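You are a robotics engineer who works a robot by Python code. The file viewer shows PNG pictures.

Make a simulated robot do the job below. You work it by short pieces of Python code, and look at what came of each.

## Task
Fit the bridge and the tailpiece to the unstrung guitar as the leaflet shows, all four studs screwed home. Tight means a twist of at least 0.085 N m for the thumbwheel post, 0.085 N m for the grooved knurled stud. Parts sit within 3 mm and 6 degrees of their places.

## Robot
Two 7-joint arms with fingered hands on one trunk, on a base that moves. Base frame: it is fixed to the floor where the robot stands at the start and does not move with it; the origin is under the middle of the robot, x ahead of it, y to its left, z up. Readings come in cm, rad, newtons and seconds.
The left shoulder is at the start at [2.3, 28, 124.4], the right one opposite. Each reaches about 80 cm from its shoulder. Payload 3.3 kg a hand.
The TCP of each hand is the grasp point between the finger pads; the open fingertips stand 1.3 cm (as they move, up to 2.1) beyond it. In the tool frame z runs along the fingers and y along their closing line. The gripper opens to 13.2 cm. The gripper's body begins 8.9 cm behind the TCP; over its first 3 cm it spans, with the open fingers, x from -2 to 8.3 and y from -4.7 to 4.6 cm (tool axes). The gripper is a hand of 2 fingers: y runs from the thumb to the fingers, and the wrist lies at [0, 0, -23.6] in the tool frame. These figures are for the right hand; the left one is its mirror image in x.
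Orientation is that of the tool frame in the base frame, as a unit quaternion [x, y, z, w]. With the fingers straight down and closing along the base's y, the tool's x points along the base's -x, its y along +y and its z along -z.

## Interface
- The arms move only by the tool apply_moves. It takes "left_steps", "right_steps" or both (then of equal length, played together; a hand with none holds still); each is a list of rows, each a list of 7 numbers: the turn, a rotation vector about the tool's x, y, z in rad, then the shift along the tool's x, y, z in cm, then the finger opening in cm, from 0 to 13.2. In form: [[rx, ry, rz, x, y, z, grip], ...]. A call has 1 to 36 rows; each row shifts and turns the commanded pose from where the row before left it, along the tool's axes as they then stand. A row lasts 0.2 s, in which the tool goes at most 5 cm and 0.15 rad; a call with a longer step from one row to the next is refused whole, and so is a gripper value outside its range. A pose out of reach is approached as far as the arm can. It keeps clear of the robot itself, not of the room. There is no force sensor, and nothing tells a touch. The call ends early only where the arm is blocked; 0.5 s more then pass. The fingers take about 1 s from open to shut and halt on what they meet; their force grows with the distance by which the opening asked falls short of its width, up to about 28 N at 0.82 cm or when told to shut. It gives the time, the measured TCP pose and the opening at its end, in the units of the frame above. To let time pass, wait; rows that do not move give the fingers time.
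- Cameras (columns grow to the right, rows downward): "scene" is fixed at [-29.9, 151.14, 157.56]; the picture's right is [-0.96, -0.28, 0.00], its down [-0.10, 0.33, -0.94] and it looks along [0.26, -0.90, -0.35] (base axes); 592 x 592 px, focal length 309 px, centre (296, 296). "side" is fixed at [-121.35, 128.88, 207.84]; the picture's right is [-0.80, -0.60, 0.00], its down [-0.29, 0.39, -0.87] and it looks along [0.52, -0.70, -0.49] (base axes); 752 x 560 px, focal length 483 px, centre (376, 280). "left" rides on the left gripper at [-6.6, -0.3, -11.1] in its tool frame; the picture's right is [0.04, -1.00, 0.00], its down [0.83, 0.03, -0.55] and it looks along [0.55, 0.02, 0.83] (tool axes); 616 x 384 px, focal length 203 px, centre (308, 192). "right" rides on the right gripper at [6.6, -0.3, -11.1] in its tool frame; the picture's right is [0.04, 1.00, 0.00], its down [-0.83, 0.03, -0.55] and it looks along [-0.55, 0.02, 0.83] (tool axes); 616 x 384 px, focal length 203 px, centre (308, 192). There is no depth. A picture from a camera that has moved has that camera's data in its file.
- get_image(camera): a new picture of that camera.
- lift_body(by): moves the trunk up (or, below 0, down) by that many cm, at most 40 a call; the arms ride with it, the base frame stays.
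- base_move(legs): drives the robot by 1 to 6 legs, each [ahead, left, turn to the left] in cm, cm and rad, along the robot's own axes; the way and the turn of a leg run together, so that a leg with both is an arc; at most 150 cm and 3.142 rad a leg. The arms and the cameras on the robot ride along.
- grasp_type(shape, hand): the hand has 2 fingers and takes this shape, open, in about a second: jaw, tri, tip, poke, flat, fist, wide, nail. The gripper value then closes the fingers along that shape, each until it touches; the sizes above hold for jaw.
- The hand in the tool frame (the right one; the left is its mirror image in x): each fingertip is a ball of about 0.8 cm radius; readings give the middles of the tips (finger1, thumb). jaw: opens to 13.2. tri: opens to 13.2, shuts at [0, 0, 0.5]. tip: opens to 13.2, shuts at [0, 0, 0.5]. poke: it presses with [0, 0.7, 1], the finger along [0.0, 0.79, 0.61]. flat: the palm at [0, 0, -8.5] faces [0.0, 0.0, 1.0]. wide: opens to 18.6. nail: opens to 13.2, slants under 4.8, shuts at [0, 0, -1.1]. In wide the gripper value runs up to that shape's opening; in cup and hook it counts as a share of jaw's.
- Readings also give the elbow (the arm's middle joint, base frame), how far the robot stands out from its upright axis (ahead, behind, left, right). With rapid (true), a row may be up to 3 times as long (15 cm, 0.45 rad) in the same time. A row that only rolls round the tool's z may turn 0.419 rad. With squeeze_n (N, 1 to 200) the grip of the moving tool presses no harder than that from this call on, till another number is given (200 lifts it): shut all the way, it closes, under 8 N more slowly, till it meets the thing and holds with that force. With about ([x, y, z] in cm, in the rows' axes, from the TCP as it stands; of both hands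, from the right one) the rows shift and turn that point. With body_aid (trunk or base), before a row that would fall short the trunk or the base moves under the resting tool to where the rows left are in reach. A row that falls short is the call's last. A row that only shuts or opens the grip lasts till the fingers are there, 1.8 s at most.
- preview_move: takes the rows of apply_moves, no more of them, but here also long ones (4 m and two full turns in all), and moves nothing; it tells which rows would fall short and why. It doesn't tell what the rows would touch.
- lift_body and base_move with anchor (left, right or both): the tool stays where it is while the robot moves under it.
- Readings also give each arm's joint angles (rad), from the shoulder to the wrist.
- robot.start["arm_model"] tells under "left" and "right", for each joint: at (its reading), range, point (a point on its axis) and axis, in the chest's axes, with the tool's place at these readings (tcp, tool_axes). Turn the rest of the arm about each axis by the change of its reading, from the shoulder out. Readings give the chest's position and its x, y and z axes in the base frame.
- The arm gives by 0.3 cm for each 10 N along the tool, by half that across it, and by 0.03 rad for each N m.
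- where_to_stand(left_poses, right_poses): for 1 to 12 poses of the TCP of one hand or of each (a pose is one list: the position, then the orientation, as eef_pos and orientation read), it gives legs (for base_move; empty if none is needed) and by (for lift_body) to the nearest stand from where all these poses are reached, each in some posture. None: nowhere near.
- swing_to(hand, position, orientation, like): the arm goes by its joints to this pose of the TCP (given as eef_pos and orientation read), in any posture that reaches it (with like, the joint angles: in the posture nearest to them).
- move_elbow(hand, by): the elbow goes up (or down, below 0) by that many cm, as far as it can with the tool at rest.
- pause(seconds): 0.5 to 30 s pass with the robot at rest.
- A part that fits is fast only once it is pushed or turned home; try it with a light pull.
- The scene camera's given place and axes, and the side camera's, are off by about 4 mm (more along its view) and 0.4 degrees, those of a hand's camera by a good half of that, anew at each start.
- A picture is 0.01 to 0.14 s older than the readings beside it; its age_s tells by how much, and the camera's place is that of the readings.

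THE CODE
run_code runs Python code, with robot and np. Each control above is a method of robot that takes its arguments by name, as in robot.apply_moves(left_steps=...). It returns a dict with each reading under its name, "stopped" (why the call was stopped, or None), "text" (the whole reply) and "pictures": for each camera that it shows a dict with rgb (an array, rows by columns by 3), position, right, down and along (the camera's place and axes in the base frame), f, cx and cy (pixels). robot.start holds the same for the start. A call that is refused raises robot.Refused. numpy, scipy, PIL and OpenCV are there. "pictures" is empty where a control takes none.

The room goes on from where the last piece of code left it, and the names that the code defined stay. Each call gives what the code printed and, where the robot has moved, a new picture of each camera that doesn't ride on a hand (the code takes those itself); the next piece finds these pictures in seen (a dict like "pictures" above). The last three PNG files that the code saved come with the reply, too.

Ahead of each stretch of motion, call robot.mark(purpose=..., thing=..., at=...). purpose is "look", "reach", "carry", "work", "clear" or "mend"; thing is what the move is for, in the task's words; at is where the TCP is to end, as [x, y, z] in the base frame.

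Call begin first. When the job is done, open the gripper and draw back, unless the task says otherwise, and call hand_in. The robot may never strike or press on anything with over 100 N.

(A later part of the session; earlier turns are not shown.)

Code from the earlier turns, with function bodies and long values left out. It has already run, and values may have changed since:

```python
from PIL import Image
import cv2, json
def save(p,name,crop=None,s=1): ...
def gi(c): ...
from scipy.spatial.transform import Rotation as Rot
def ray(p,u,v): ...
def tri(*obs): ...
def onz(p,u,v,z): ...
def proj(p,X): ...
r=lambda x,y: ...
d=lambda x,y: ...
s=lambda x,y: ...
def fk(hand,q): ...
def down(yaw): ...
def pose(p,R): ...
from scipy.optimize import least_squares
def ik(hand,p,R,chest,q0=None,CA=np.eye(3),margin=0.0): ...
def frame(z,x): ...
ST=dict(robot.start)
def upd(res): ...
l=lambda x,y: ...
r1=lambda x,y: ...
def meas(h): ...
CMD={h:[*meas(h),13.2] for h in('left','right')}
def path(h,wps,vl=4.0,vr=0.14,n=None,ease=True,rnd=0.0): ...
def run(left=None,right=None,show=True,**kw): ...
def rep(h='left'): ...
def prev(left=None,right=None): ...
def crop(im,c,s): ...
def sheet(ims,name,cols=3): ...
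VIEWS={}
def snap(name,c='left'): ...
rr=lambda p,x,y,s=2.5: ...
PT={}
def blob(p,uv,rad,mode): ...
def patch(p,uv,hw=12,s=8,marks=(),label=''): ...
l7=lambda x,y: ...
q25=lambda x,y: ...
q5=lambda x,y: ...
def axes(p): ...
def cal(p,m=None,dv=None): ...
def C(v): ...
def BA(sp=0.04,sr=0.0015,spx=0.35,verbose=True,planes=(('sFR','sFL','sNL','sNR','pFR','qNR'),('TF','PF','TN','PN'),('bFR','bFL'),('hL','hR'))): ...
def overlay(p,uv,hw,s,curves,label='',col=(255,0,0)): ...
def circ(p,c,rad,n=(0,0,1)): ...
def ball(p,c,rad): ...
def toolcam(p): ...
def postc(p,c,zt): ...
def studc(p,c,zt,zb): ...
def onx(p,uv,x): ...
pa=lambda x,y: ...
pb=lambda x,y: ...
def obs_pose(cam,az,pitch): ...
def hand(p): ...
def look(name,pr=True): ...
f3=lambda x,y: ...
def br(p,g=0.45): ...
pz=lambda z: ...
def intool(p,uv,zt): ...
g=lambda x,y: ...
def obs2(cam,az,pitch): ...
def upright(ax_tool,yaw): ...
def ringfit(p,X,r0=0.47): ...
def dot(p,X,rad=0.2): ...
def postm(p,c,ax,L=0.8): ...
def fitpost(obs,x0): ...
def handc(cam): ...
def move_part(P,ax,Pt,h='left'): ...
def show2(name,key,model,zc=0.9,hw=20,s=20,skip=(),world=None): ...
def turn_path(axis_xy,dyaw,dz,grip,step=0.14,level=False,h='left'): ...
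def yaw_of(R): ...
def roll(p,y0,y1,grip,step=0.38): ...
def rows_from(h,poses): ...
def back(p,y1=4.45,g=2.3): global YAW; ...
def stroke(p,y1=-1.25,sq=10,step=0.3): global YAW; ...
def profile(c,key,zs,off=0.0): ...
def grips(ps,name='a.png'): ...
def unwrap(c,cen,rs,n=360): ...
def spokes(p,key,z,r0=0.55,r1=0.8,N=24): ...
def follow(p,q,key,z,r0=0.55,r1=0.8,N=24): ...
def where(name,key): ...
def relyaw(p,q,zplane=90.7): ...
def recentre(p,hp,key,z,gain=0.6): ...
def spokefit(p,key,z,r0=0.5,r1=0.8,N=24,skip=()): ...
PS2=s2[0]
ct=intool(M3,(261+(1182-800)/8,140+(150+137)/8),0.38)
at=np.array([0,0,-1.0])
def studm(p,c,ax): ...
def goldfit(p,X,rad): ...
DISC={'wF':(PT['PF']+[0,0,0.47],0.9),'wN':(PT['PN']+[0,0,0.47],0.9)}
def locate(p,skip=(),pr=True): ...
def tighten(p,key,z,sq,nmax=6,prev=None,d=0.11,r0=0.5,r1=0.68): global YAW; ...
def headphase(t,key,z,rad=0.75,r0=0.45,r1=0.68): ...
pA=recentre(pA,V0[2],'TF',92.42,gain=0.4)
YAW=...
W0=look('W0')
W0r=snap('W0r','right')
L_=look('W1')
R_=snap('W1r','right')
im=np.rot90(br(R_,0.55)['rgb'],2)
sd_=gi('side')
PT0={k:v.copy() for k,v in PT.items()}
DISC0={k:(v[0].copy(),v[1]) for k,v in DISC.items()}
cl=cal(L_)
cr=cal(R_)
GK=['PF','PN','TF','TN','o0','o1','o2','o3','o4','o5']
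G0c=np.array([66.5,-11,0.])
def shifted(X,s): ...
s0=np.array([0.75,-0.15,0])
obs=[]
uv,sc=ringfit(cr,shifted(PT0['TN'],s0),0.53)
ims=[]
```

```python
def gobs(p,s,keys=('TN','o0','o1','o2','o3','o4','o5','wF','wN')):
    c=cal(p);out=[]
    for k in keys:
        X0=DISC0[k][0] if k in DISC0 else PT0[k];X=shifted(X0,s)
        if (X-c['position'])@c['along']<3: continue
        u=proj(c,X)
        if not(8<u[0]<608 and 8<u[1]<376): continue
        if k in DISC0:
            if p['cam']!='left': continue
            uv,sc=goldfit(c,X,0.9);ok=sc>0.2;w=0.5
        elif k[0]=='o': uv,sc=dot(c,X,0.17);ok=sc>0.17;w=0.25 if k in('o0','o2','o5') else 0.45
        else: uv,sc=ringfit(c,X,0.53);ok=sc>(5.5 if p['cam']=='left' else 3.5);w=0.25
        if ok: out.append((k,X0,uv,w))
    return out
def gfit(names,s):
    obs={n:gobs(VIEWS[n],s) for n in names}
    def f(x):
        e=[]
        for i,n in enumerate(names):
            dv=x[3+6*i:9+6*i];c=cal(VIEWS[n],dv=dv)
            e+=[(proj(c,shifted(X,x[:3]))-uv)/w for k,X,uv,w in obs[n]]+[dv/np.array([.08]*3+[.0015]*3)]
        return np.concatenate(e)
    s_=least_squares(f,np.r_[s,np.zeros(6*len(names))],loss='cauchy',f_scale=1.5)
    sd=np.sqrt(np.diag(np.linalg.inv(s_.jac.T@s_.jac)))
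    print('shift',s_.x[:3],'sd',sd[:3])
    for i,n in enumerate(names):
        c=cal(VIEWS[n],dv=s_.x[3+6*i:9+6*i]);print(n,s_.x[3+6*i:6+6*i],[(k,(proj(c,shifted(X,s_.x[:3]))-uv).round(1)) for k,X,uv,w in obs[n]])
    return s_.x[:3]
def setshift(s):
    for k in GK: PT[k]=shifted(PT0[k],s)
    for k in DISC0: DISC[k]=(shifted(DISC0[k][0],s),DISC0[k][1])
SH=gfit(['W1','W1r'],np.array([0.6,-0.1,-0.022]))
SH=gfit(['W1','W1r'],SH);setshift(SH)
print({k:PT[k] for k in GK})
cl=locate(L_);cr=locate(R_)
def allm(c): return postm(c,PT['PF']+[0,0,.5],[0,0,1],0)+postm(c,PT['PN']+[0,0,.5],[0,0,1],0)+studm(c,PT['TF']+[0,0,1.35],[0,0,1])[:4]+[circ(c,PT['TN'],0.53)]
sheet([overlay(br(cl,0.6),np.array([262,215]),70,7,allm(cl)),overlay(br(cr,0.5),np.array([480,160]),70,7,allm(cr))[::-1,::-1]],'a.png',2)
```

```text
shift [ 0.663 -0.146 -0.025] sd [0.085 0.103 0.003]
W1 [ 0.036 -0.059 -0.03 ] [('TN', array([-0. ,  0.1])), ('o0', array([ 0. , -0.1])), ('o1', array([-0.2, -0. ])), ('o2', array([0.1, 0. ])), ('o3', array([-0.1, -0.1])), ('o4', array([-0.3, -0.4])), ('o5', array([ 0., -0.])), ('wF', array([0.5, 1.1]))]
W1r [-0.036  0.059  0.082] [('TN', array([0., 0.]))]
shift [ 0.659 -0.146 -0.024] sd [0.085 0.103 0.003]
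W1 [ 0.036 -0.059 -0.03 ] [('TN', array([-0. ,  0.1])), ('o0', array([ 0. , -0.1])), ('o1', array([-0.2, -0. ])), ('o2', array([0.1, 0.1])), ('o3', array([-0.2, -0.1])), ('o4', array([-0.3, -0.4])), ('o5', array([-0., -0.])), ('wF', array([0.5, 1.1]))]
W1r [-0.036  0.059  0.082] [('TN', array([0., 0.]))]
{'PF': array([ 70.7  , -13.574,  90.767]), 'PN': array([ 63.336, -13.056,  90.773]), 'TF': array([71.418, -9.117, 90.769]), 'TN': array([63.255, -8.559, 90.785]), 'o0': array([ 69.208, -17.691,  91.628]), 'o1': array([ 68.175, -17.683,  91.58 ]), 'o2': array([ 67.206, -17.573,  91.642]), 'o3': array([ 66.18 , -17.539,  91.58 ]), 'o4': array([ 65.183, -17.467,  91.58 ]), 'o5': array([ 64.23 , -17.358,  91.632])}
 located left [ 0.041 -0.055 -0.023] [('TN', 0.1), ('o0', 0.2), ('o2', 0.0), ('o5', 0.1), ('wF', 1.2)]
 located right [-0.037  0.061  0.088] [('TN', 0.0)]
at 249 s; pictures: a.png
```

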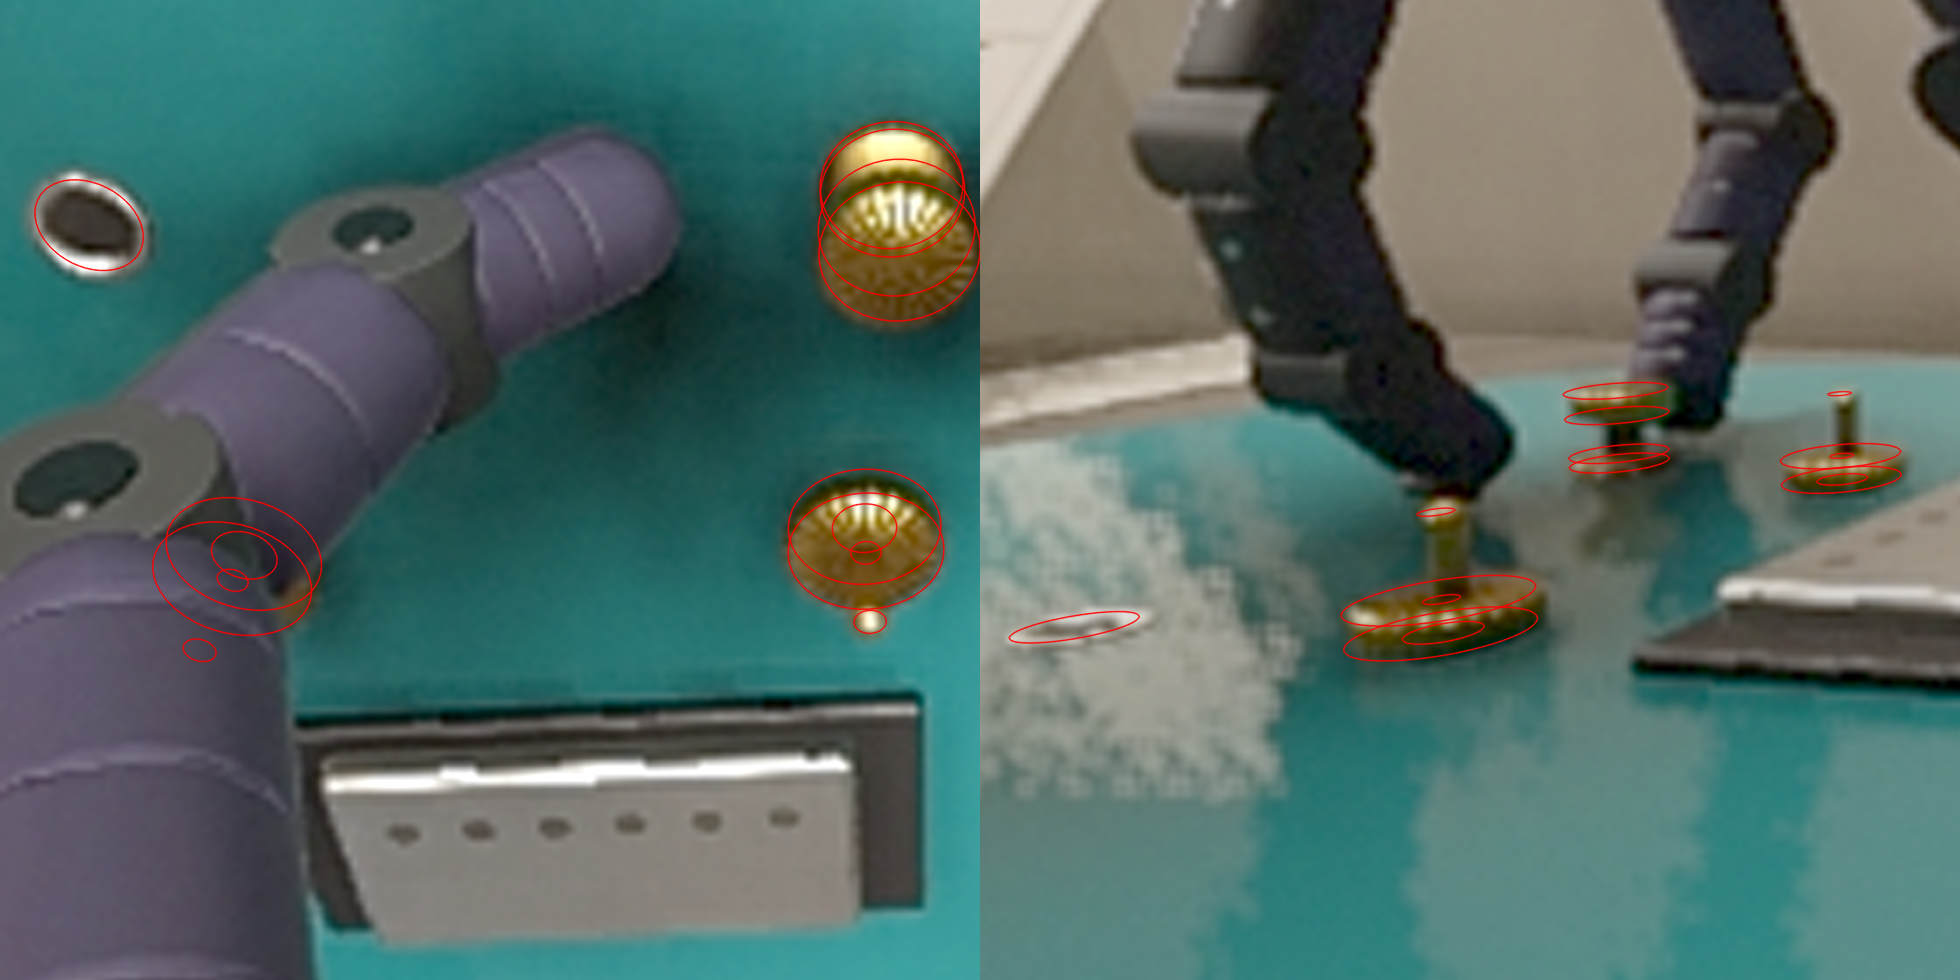

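```python
for n in ('L1','L3','L4','L5','L9','L30','L31','M0','M1','M2','M3','M4'):
    p=VIEWS[n];hp,hR=hand(p);print(n,hp,(hR*down(0).inv()).as_rotvec(),p['position'])
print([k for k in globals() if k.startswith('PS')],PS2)
save(br(VIEWS['M0'],0.7),'a.png',s=2.5);save(br(VIEWS['M1'],0.7),'b.png',s=2.5);save(br(VIEWS['L9'],0.7),'c.png',s=2.5)
```

```text
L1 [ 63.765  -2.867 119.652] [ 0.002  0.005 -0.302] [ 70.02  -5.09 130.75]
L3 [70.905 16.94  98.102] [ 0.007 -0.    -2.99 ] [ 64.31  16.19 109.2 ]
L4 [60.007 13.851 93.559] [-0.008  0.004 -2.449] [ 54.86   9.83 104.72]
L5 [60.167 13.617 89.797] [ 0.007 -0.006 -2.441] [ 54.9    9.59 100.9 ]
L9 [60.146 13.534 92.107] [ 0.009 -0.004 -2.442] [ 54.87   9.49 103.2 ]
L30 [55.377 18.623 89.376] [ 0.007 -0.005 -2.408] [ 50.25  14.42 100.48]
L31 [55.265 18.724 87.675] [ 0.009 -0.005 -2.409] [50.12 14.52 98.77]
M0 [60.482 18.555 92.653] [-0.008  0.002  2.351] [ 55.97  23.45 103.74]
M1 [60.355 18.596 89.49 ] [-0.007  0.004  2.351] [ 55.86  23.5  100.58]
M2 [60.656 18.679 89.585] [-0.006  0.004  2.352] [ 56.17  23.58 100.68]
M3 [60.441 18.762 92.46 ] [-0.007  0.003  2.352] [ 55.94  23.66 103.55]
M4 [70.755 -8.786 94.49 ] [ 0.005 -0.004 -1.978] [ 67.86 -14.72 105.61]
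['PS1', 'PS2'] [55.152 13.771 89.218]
at 249 s; pictures: a.png, b.png, c.png
```

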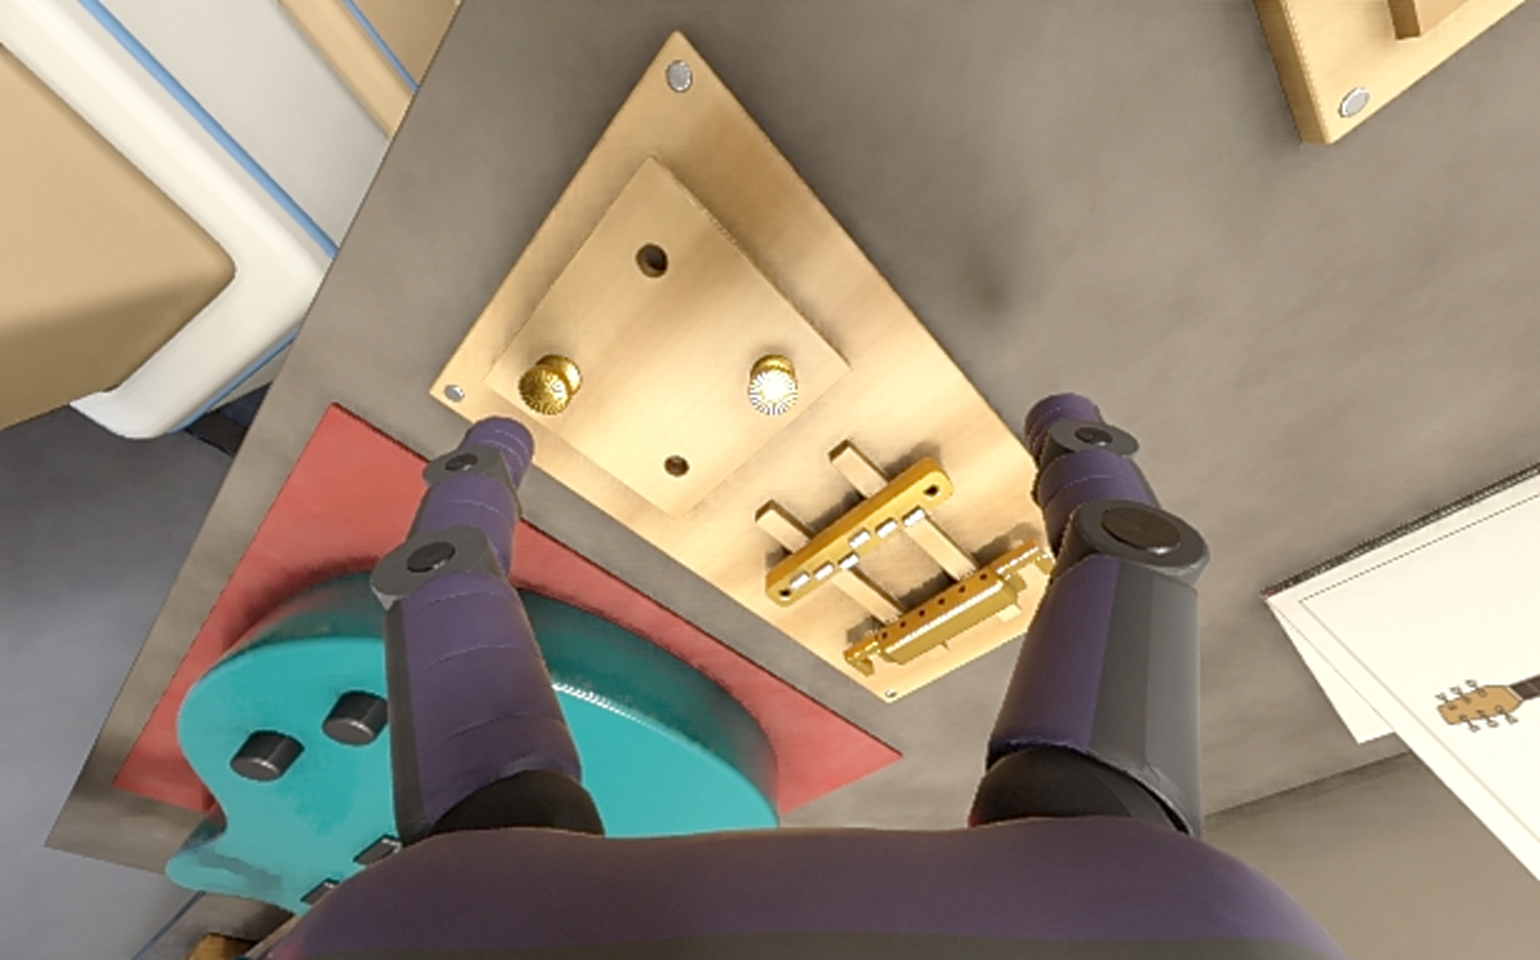

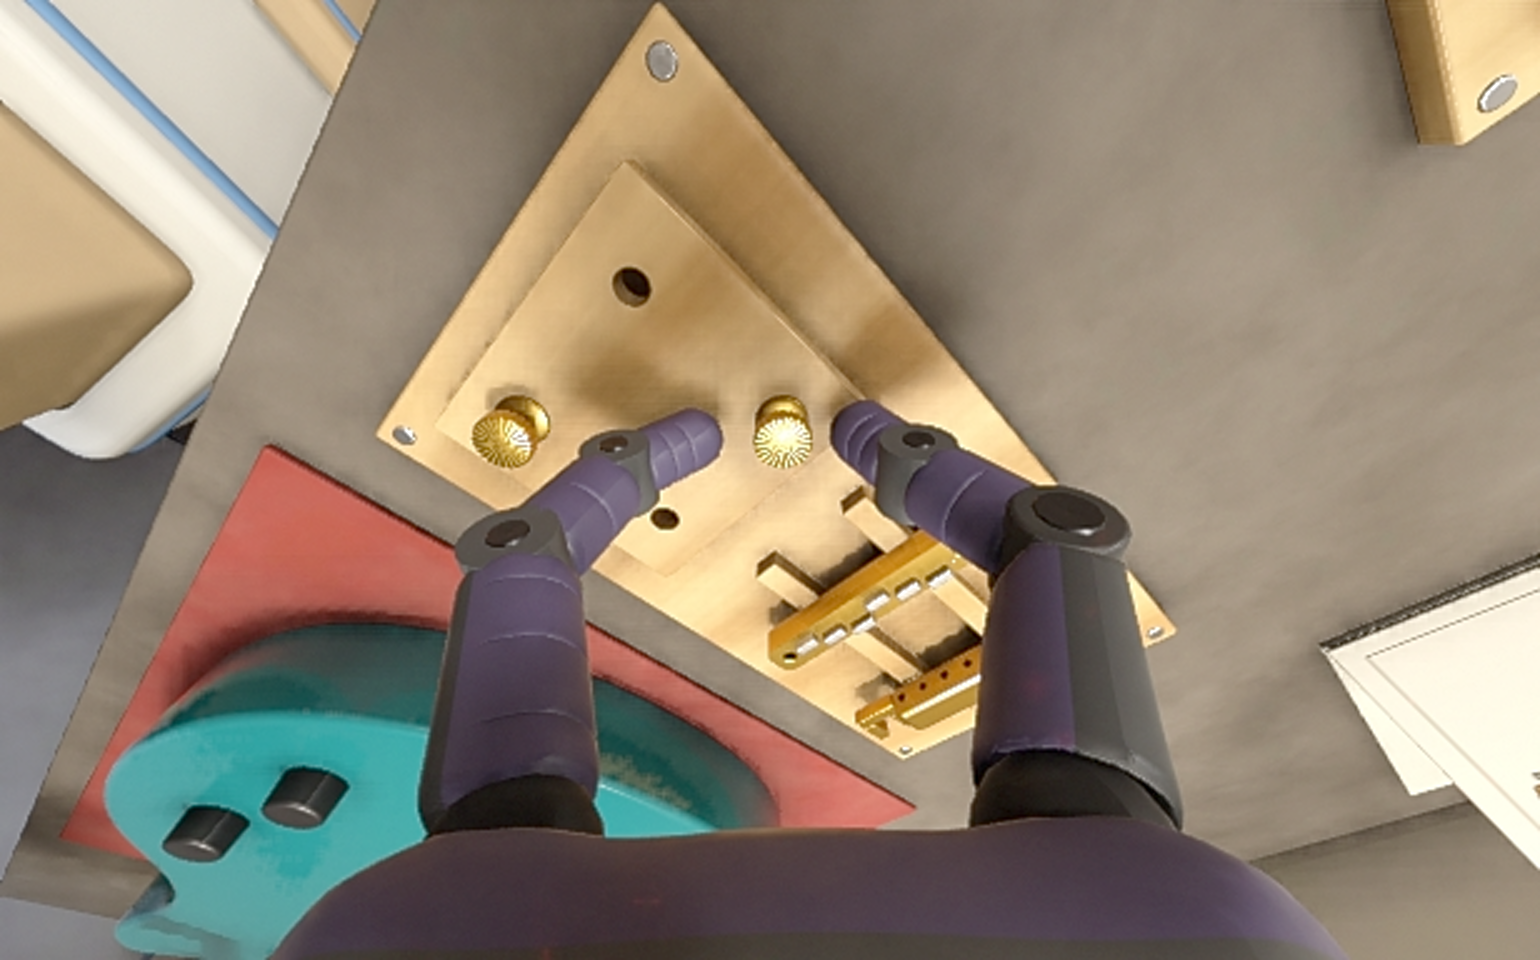

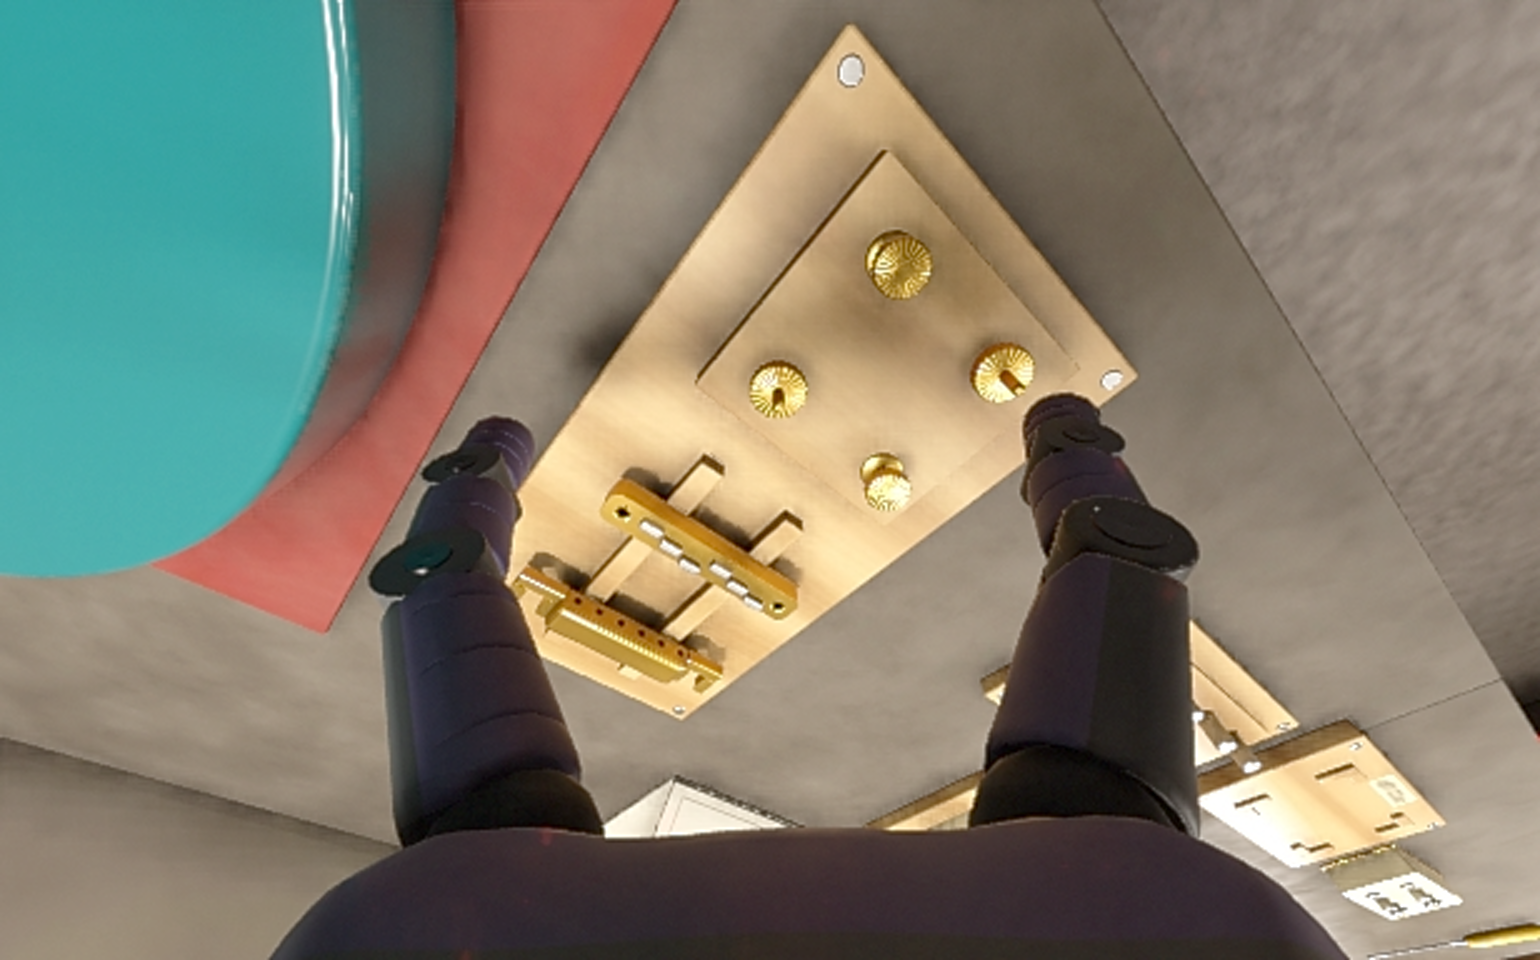

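```python
Y2=2.85
p0=CMD['left'][0].copy()
hov=np.array([PS2[0]-0.1,PS2[1]+0.05,92.4])
pth=path('left',[(p0+[0,0,2.4],down(YAW),2.9,1.6),(p0+[-1.5,2.5,4.0],down(YAW+0.15),3.0),(hov+[2.0,-3.0,3.5],down(Y2-0.15),3.2),(hov,down(Y2),3.2,2.5)],vl=4.0,vr=0.14,rnd=0.7)
prev(left=pth)
robot.mark(purpose='reach',thing='second grooved knurled stud',at=[float(PS2[0]),float(PS2[1]),89.6])
run(left=pth);YAW=Y2
p=look('X0');c=cal(p)
uv,sc=goldfit(c,PS2,0.75);print(uv,sc,onz(c,*uv,PS2[2]),PS2)
save(br(p,0.7),'a.png',s=2.5)
sheet([overlay(br(c,0.8),proj(c,PS2).round(),25,14,studm(c,PS2,[0,0,1])[:4])],'b.png')
```

```text
14 rows: every row is in reach
left fingertips at the last pose, as now bent (base frame): [[54.5, 11.6, 91.9], [55.7, 15.9, 91.9]]
left t 252.6 pos [55.1  13.7  92.53] err [ 0.048 -0.121  0.13 ] roterr [-0.002  0.     0.009] open 3.01 q [1.812, 0.981, -2.225, 2.463, -1.168, -0.271, 1.4]
X0 hand [55.18  13.661 92.458] vs cmd [ 0.128 -0.16   0.058] [-0.003 -0.003  0.006] tips [[-0.01, 2.41, 0.63], [-0.14, -2.39, 0.54]]
[312.871 154.214] -0.017931327 [54.87  13.958 89.218] [55.152 13.771 89.218]
at 253 s; pictures: scene, side, a.png, b.png
```

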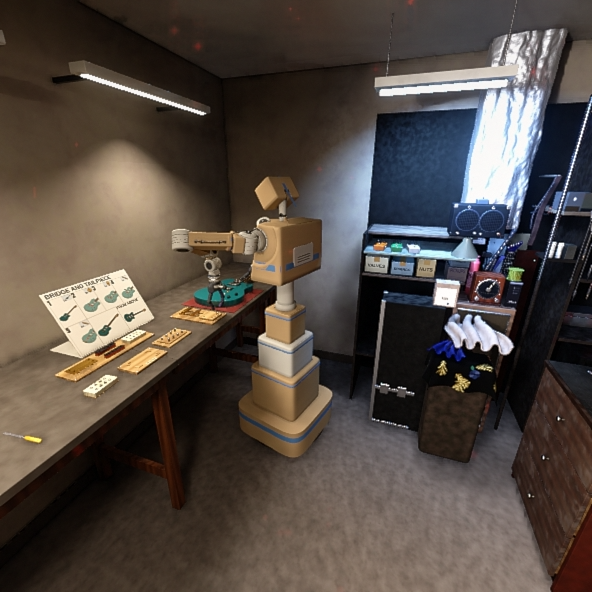

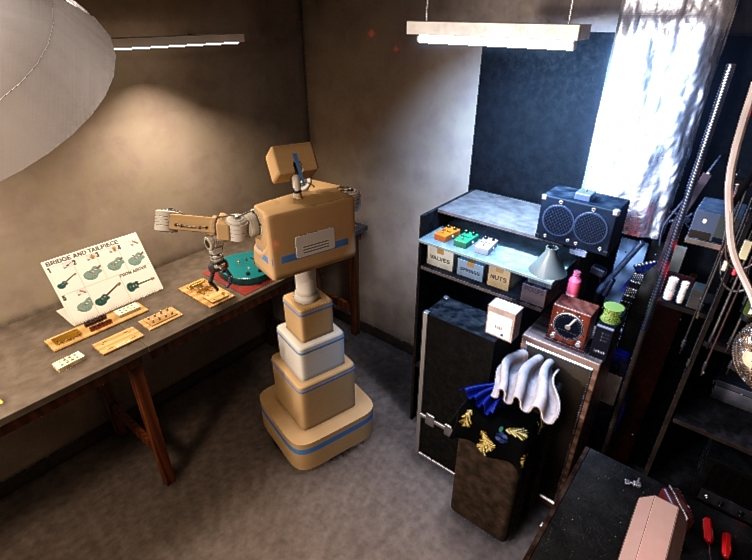

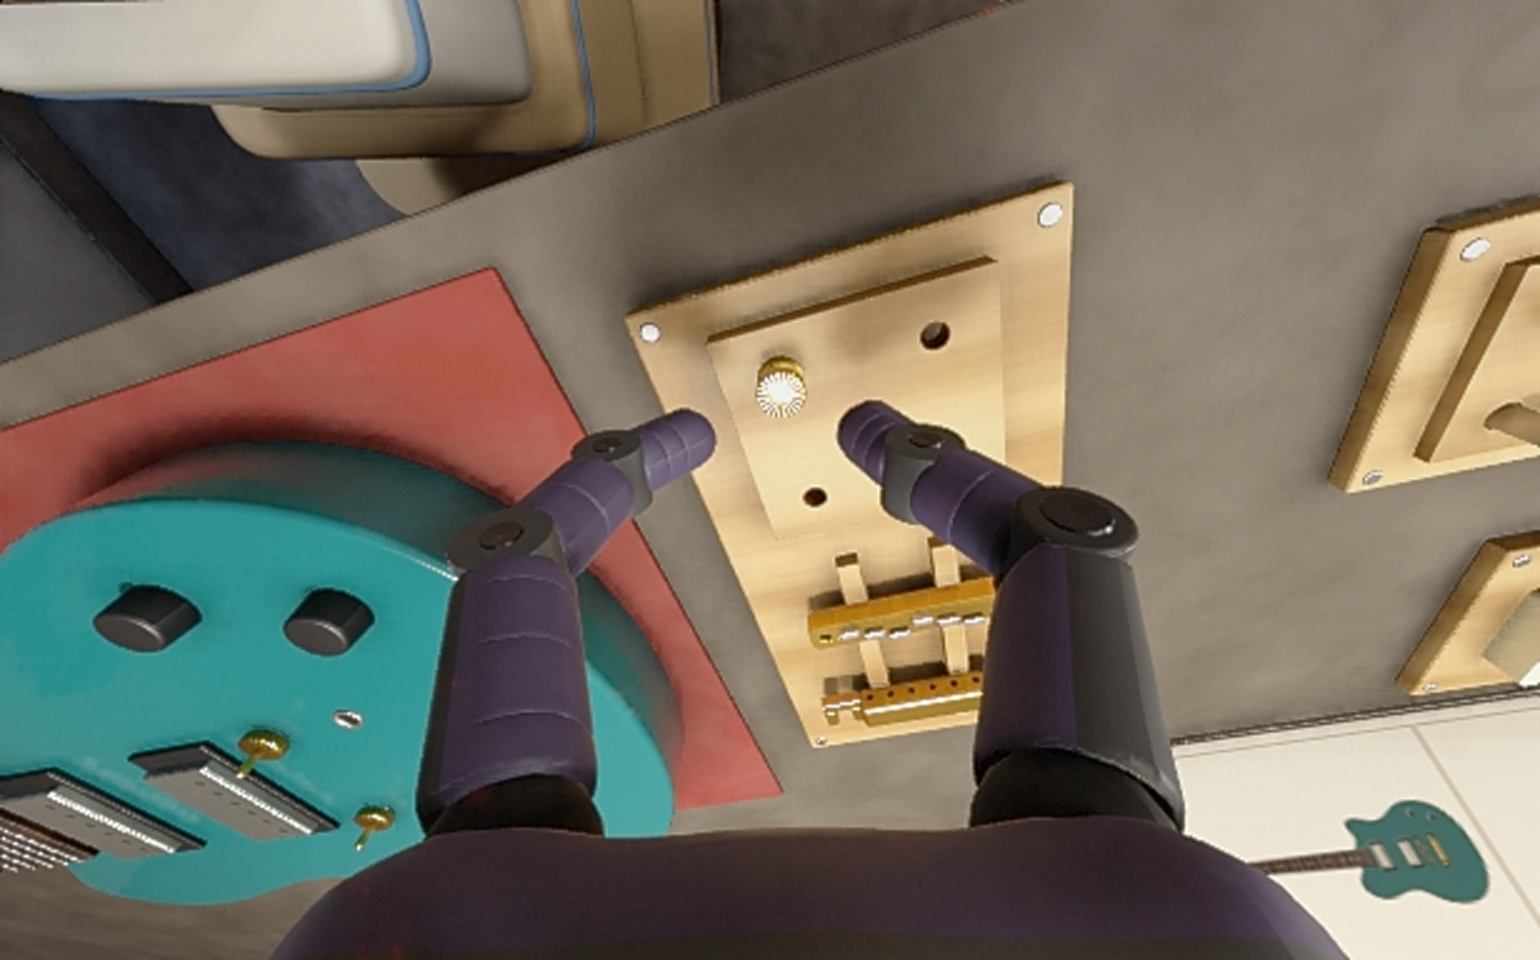

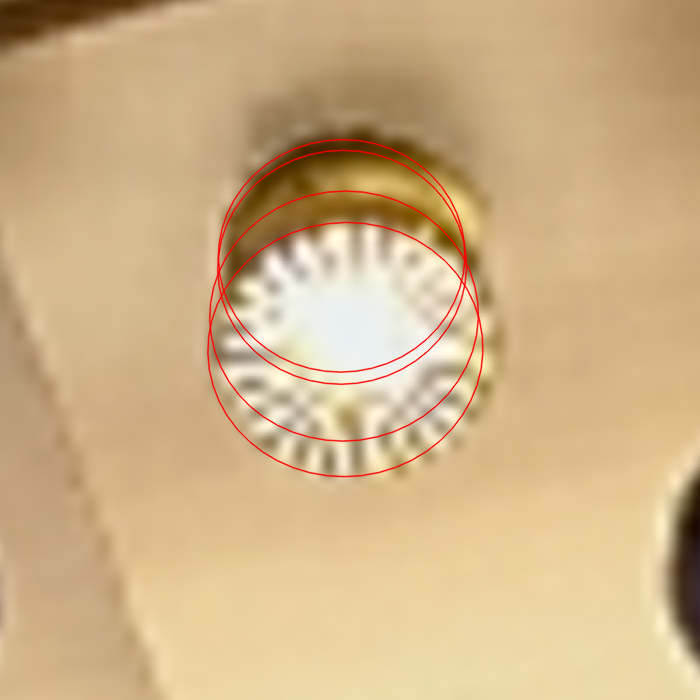

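```python
S2=onz(c,*(proj(c,PS2)+[0.7,-0.1]),PS2[2]);d=S2-p['hp'];print(S2,d)
g0=CMD['left'][0]+[d[0],d[1],0];g0[2]=89.54
run(left=path('left',[(g0+[0,0,1.3],down(YAW),2.9),(g0,down(YAW),2.7)],vl=1.2))
p=look('X1');c=cal(p)
sheet([overlay(br(c,0.8),proj(c,S2).round(),45,10,studm(c,S2,[0,0,1])[:4]+[proj(c,p['hp']+p['hR'].apply([0,0,0.38]))]),overlay(br(cal(VIEWS['M2']),0.8),proj(c,S2).round(),45,10,[proj(c,p['hp']+p['hR'].apply([0,0,0.38]))])],'b.png')
print(p['hR'].inv().apply(S2-p['hp']),proj(c,S2))
```

```text
[55.161 13.824 89.218] [-0.019  0.163 -3.24 ]
left t 253.9 pos [55.11 13.84 89.41] err [ 0.076 -0.144 -0.13 ] roterr [-0.002  0.     0.009] open 2.77 q [1.682, 0.979, -2.21, 2.391, -1.129, -0.356, 1.33]
X1 hand [54.987 13.749 89.563] vs cmd [-0.047 -0.235  0.023] [-0.003 -0.001  0.006] tips [[0.11, 2.05, 0.47], [-0.05, -2.2, 0.45]]
[ 0.146 -0.122  0.345] [312.847 179.68 ]
at 254 s; pictures: scene, side, b.png
```

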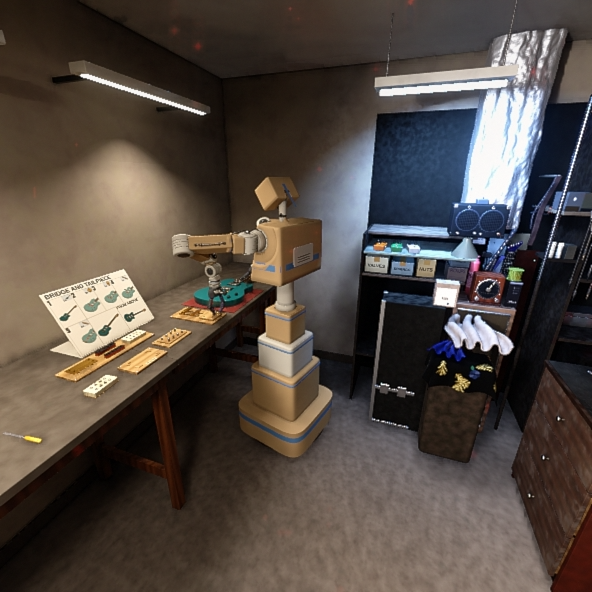

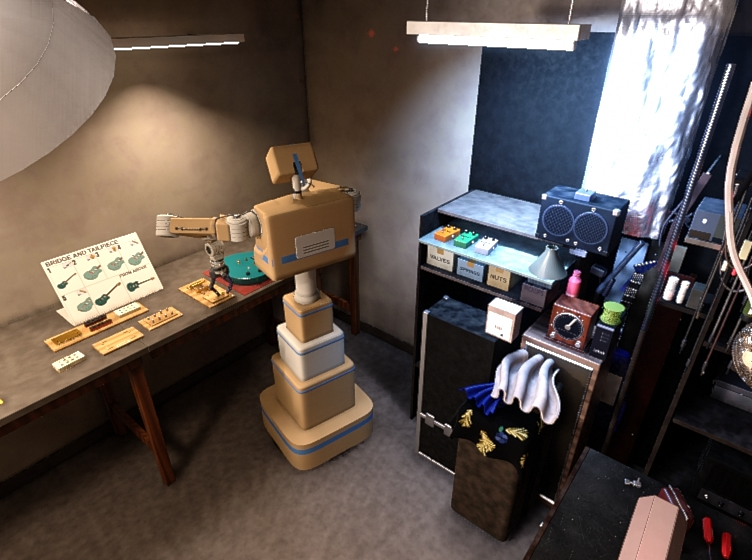

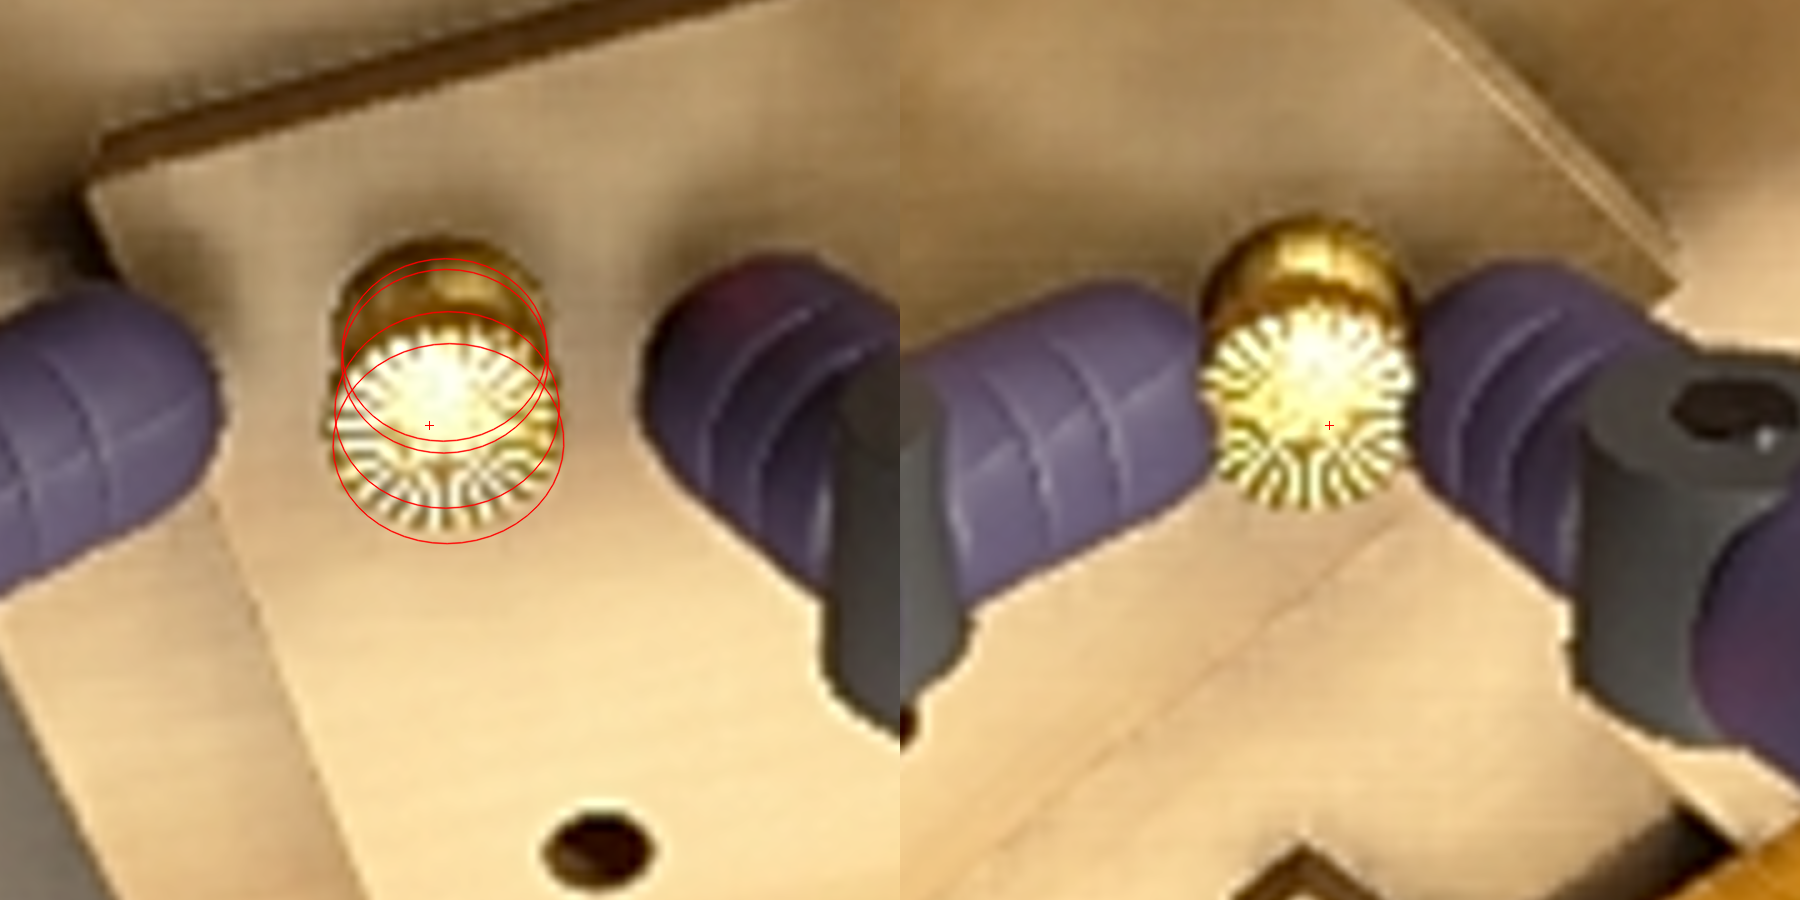

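```python
g1=g0+down(YAW).apply([0.0,-0.1,0])
run(left=[(g1,down(YAW),2.2)],show=False)
run(left=[(g1,down(YAW),0)],squeeze_n=12)
p2=look('X2')
robot.mark(purpose='carry',thing='second grooved knurled stud',at=[float(PT['TN'][0]),float(PT['TN'][1]),92.9])
if 0.8<ST['left_opening']<1.3:
    run(left=path('left',[(g1+[0,0,2.8],down(YAW),0)],vl=0.9))
p3=look('X3')
grips([VIEWS['M2'],VIEWS['M3'],p2,p3]);print(ST['left_opening'])
```

```text
left t 255.7 pos [55.2  13.87 89.6 ] err [ 0.138 -0.21   0.06 ] roterr [-0.002 -0.002  0.009] open 1.2 q [1.686, 0.986, -2.21, 2.391, -1.131, -0.353, 1.325]
X2 hand [55.236 13.795 89.546] vs cmd [ 0.173 -0.284  0.006] [-0.004 -0.003  0.006] tips [[0.03, 1.31, 0.54], [0.06, -1.25, 0.36]]
left t 257.0 pos [55.2  13.96 92.31] err [ 0.138 -0.12  -0.03 ] roterr [-0.004 -0.001  0.009] open 1.21 q [1.78, 1.009, -2.178, 2.463, -1.201, -0.269, 1.389]
X3 hand [55.177 13.885 92.199] vs cmd [ 0.115 -0.195 -0.141] [-0.004 -0.003  0.006] tips [[0.03, 1.31, 0.54], [0.06, -1.25, 0.36]]
1.21
at 257 s; pictures: scene, side, a.png
```

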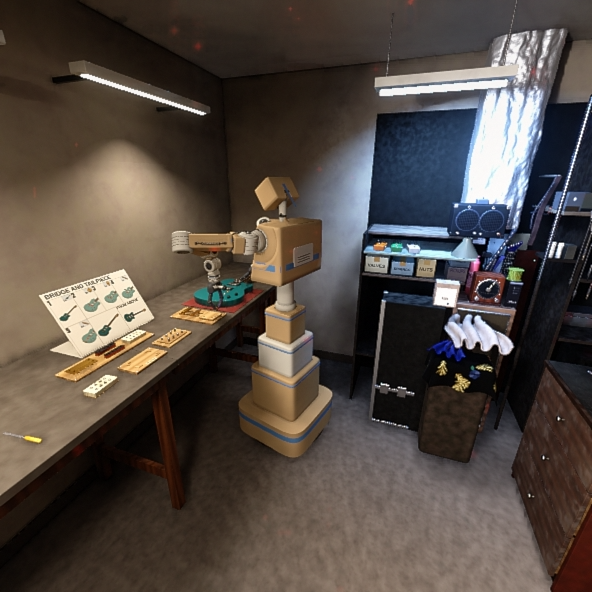

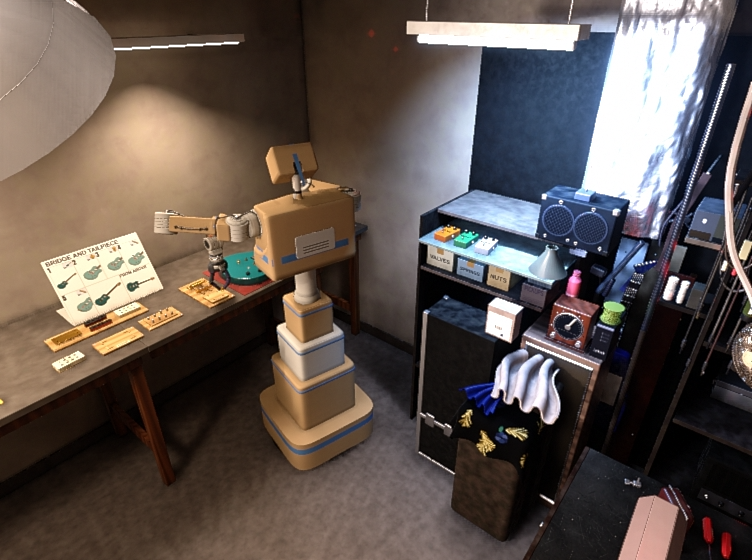

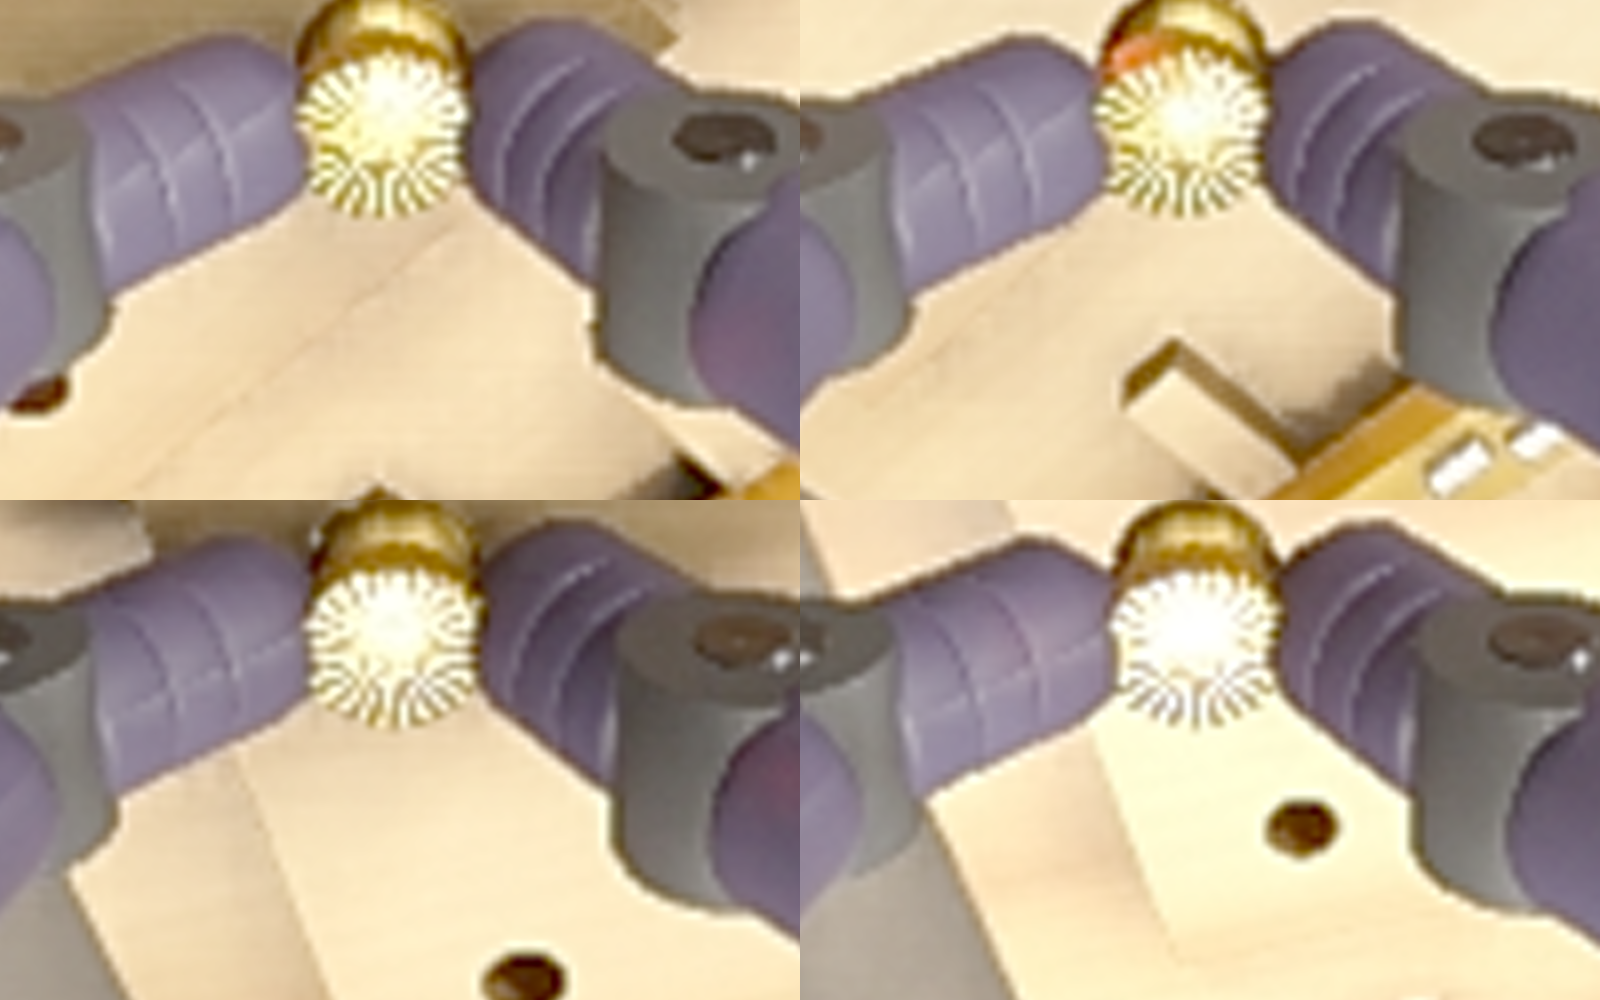

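```python
print('old',ct,at)
ct=intool(p3,(310.4,176.9),0.34);at=np.array([0,0,-1.0]);print(ct)
Y3=4.15
tgt=PT['TN']+[-0.1,0.1,0]-down(Y3).apply(ct*[1,1,0]);tgt[2]=94.0
p0=CMD['left'][0].copy()
pth=path('left',[(p0+[1.0,-3.0,3.5],down(YAW+0.25),0),(tgt+[-0.8,2.5,2.0],down(Y3-0.1),0),(tgt,down(Y3),0,2.0)],vl=3.5,vr=0.14,rnd=0.7)
prev(left=pth)
run(left=pth);YAW=Y3
cl,cr,hp,hR=show2('X4','TN',studm,zc=1.6,hw=26,s=16)
save(br(VIEWS['X4'],0.6),'b.png',s=2)
```

```text
old [-0.127  0.135  0.38 ] [ 0.  0. -1.]
[-0.07   0.031  0.34 ]
12 rows: every row is in reach
left fingertips at the last pose, as now bent (base frame): [[64.4, -9.1, 93.6], [62.2, -7.8, 93.7]]
left t 260.5 pos [63.33 -8.43 94.08] err [ 0.163 -0.046  0.08 ] roterr [-0.003 -0.004  0.007] open 1.21 q [1.703, 0.237, -1.951, 1.721, -1.204, 0.063, 2.787]
X4 hand [63.306 -8.354 94.114] vs cmd [0.14  0.03  0.114] [-0.001 -0.003  0.005] tips [[0.03, 1.31, 0.54], [0.06, -1.25, 0.36]]
 located left [ 0.094  0.084 -0.014] [('o0', 0.2), ('o2', 0.4), ('o5', 0.1), ('wF', 0.6)]
 located right [0. 0. 0.] []
hand [63.403 -8.266 94.103] [0.236 0.117 0.103]
part [63.393 -8.342 93.763] [-0.003  0.001  1.   ] rel [0.138 0.217 2.978]
at 261 s; pictures: scene, side, a.png, b.png
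```

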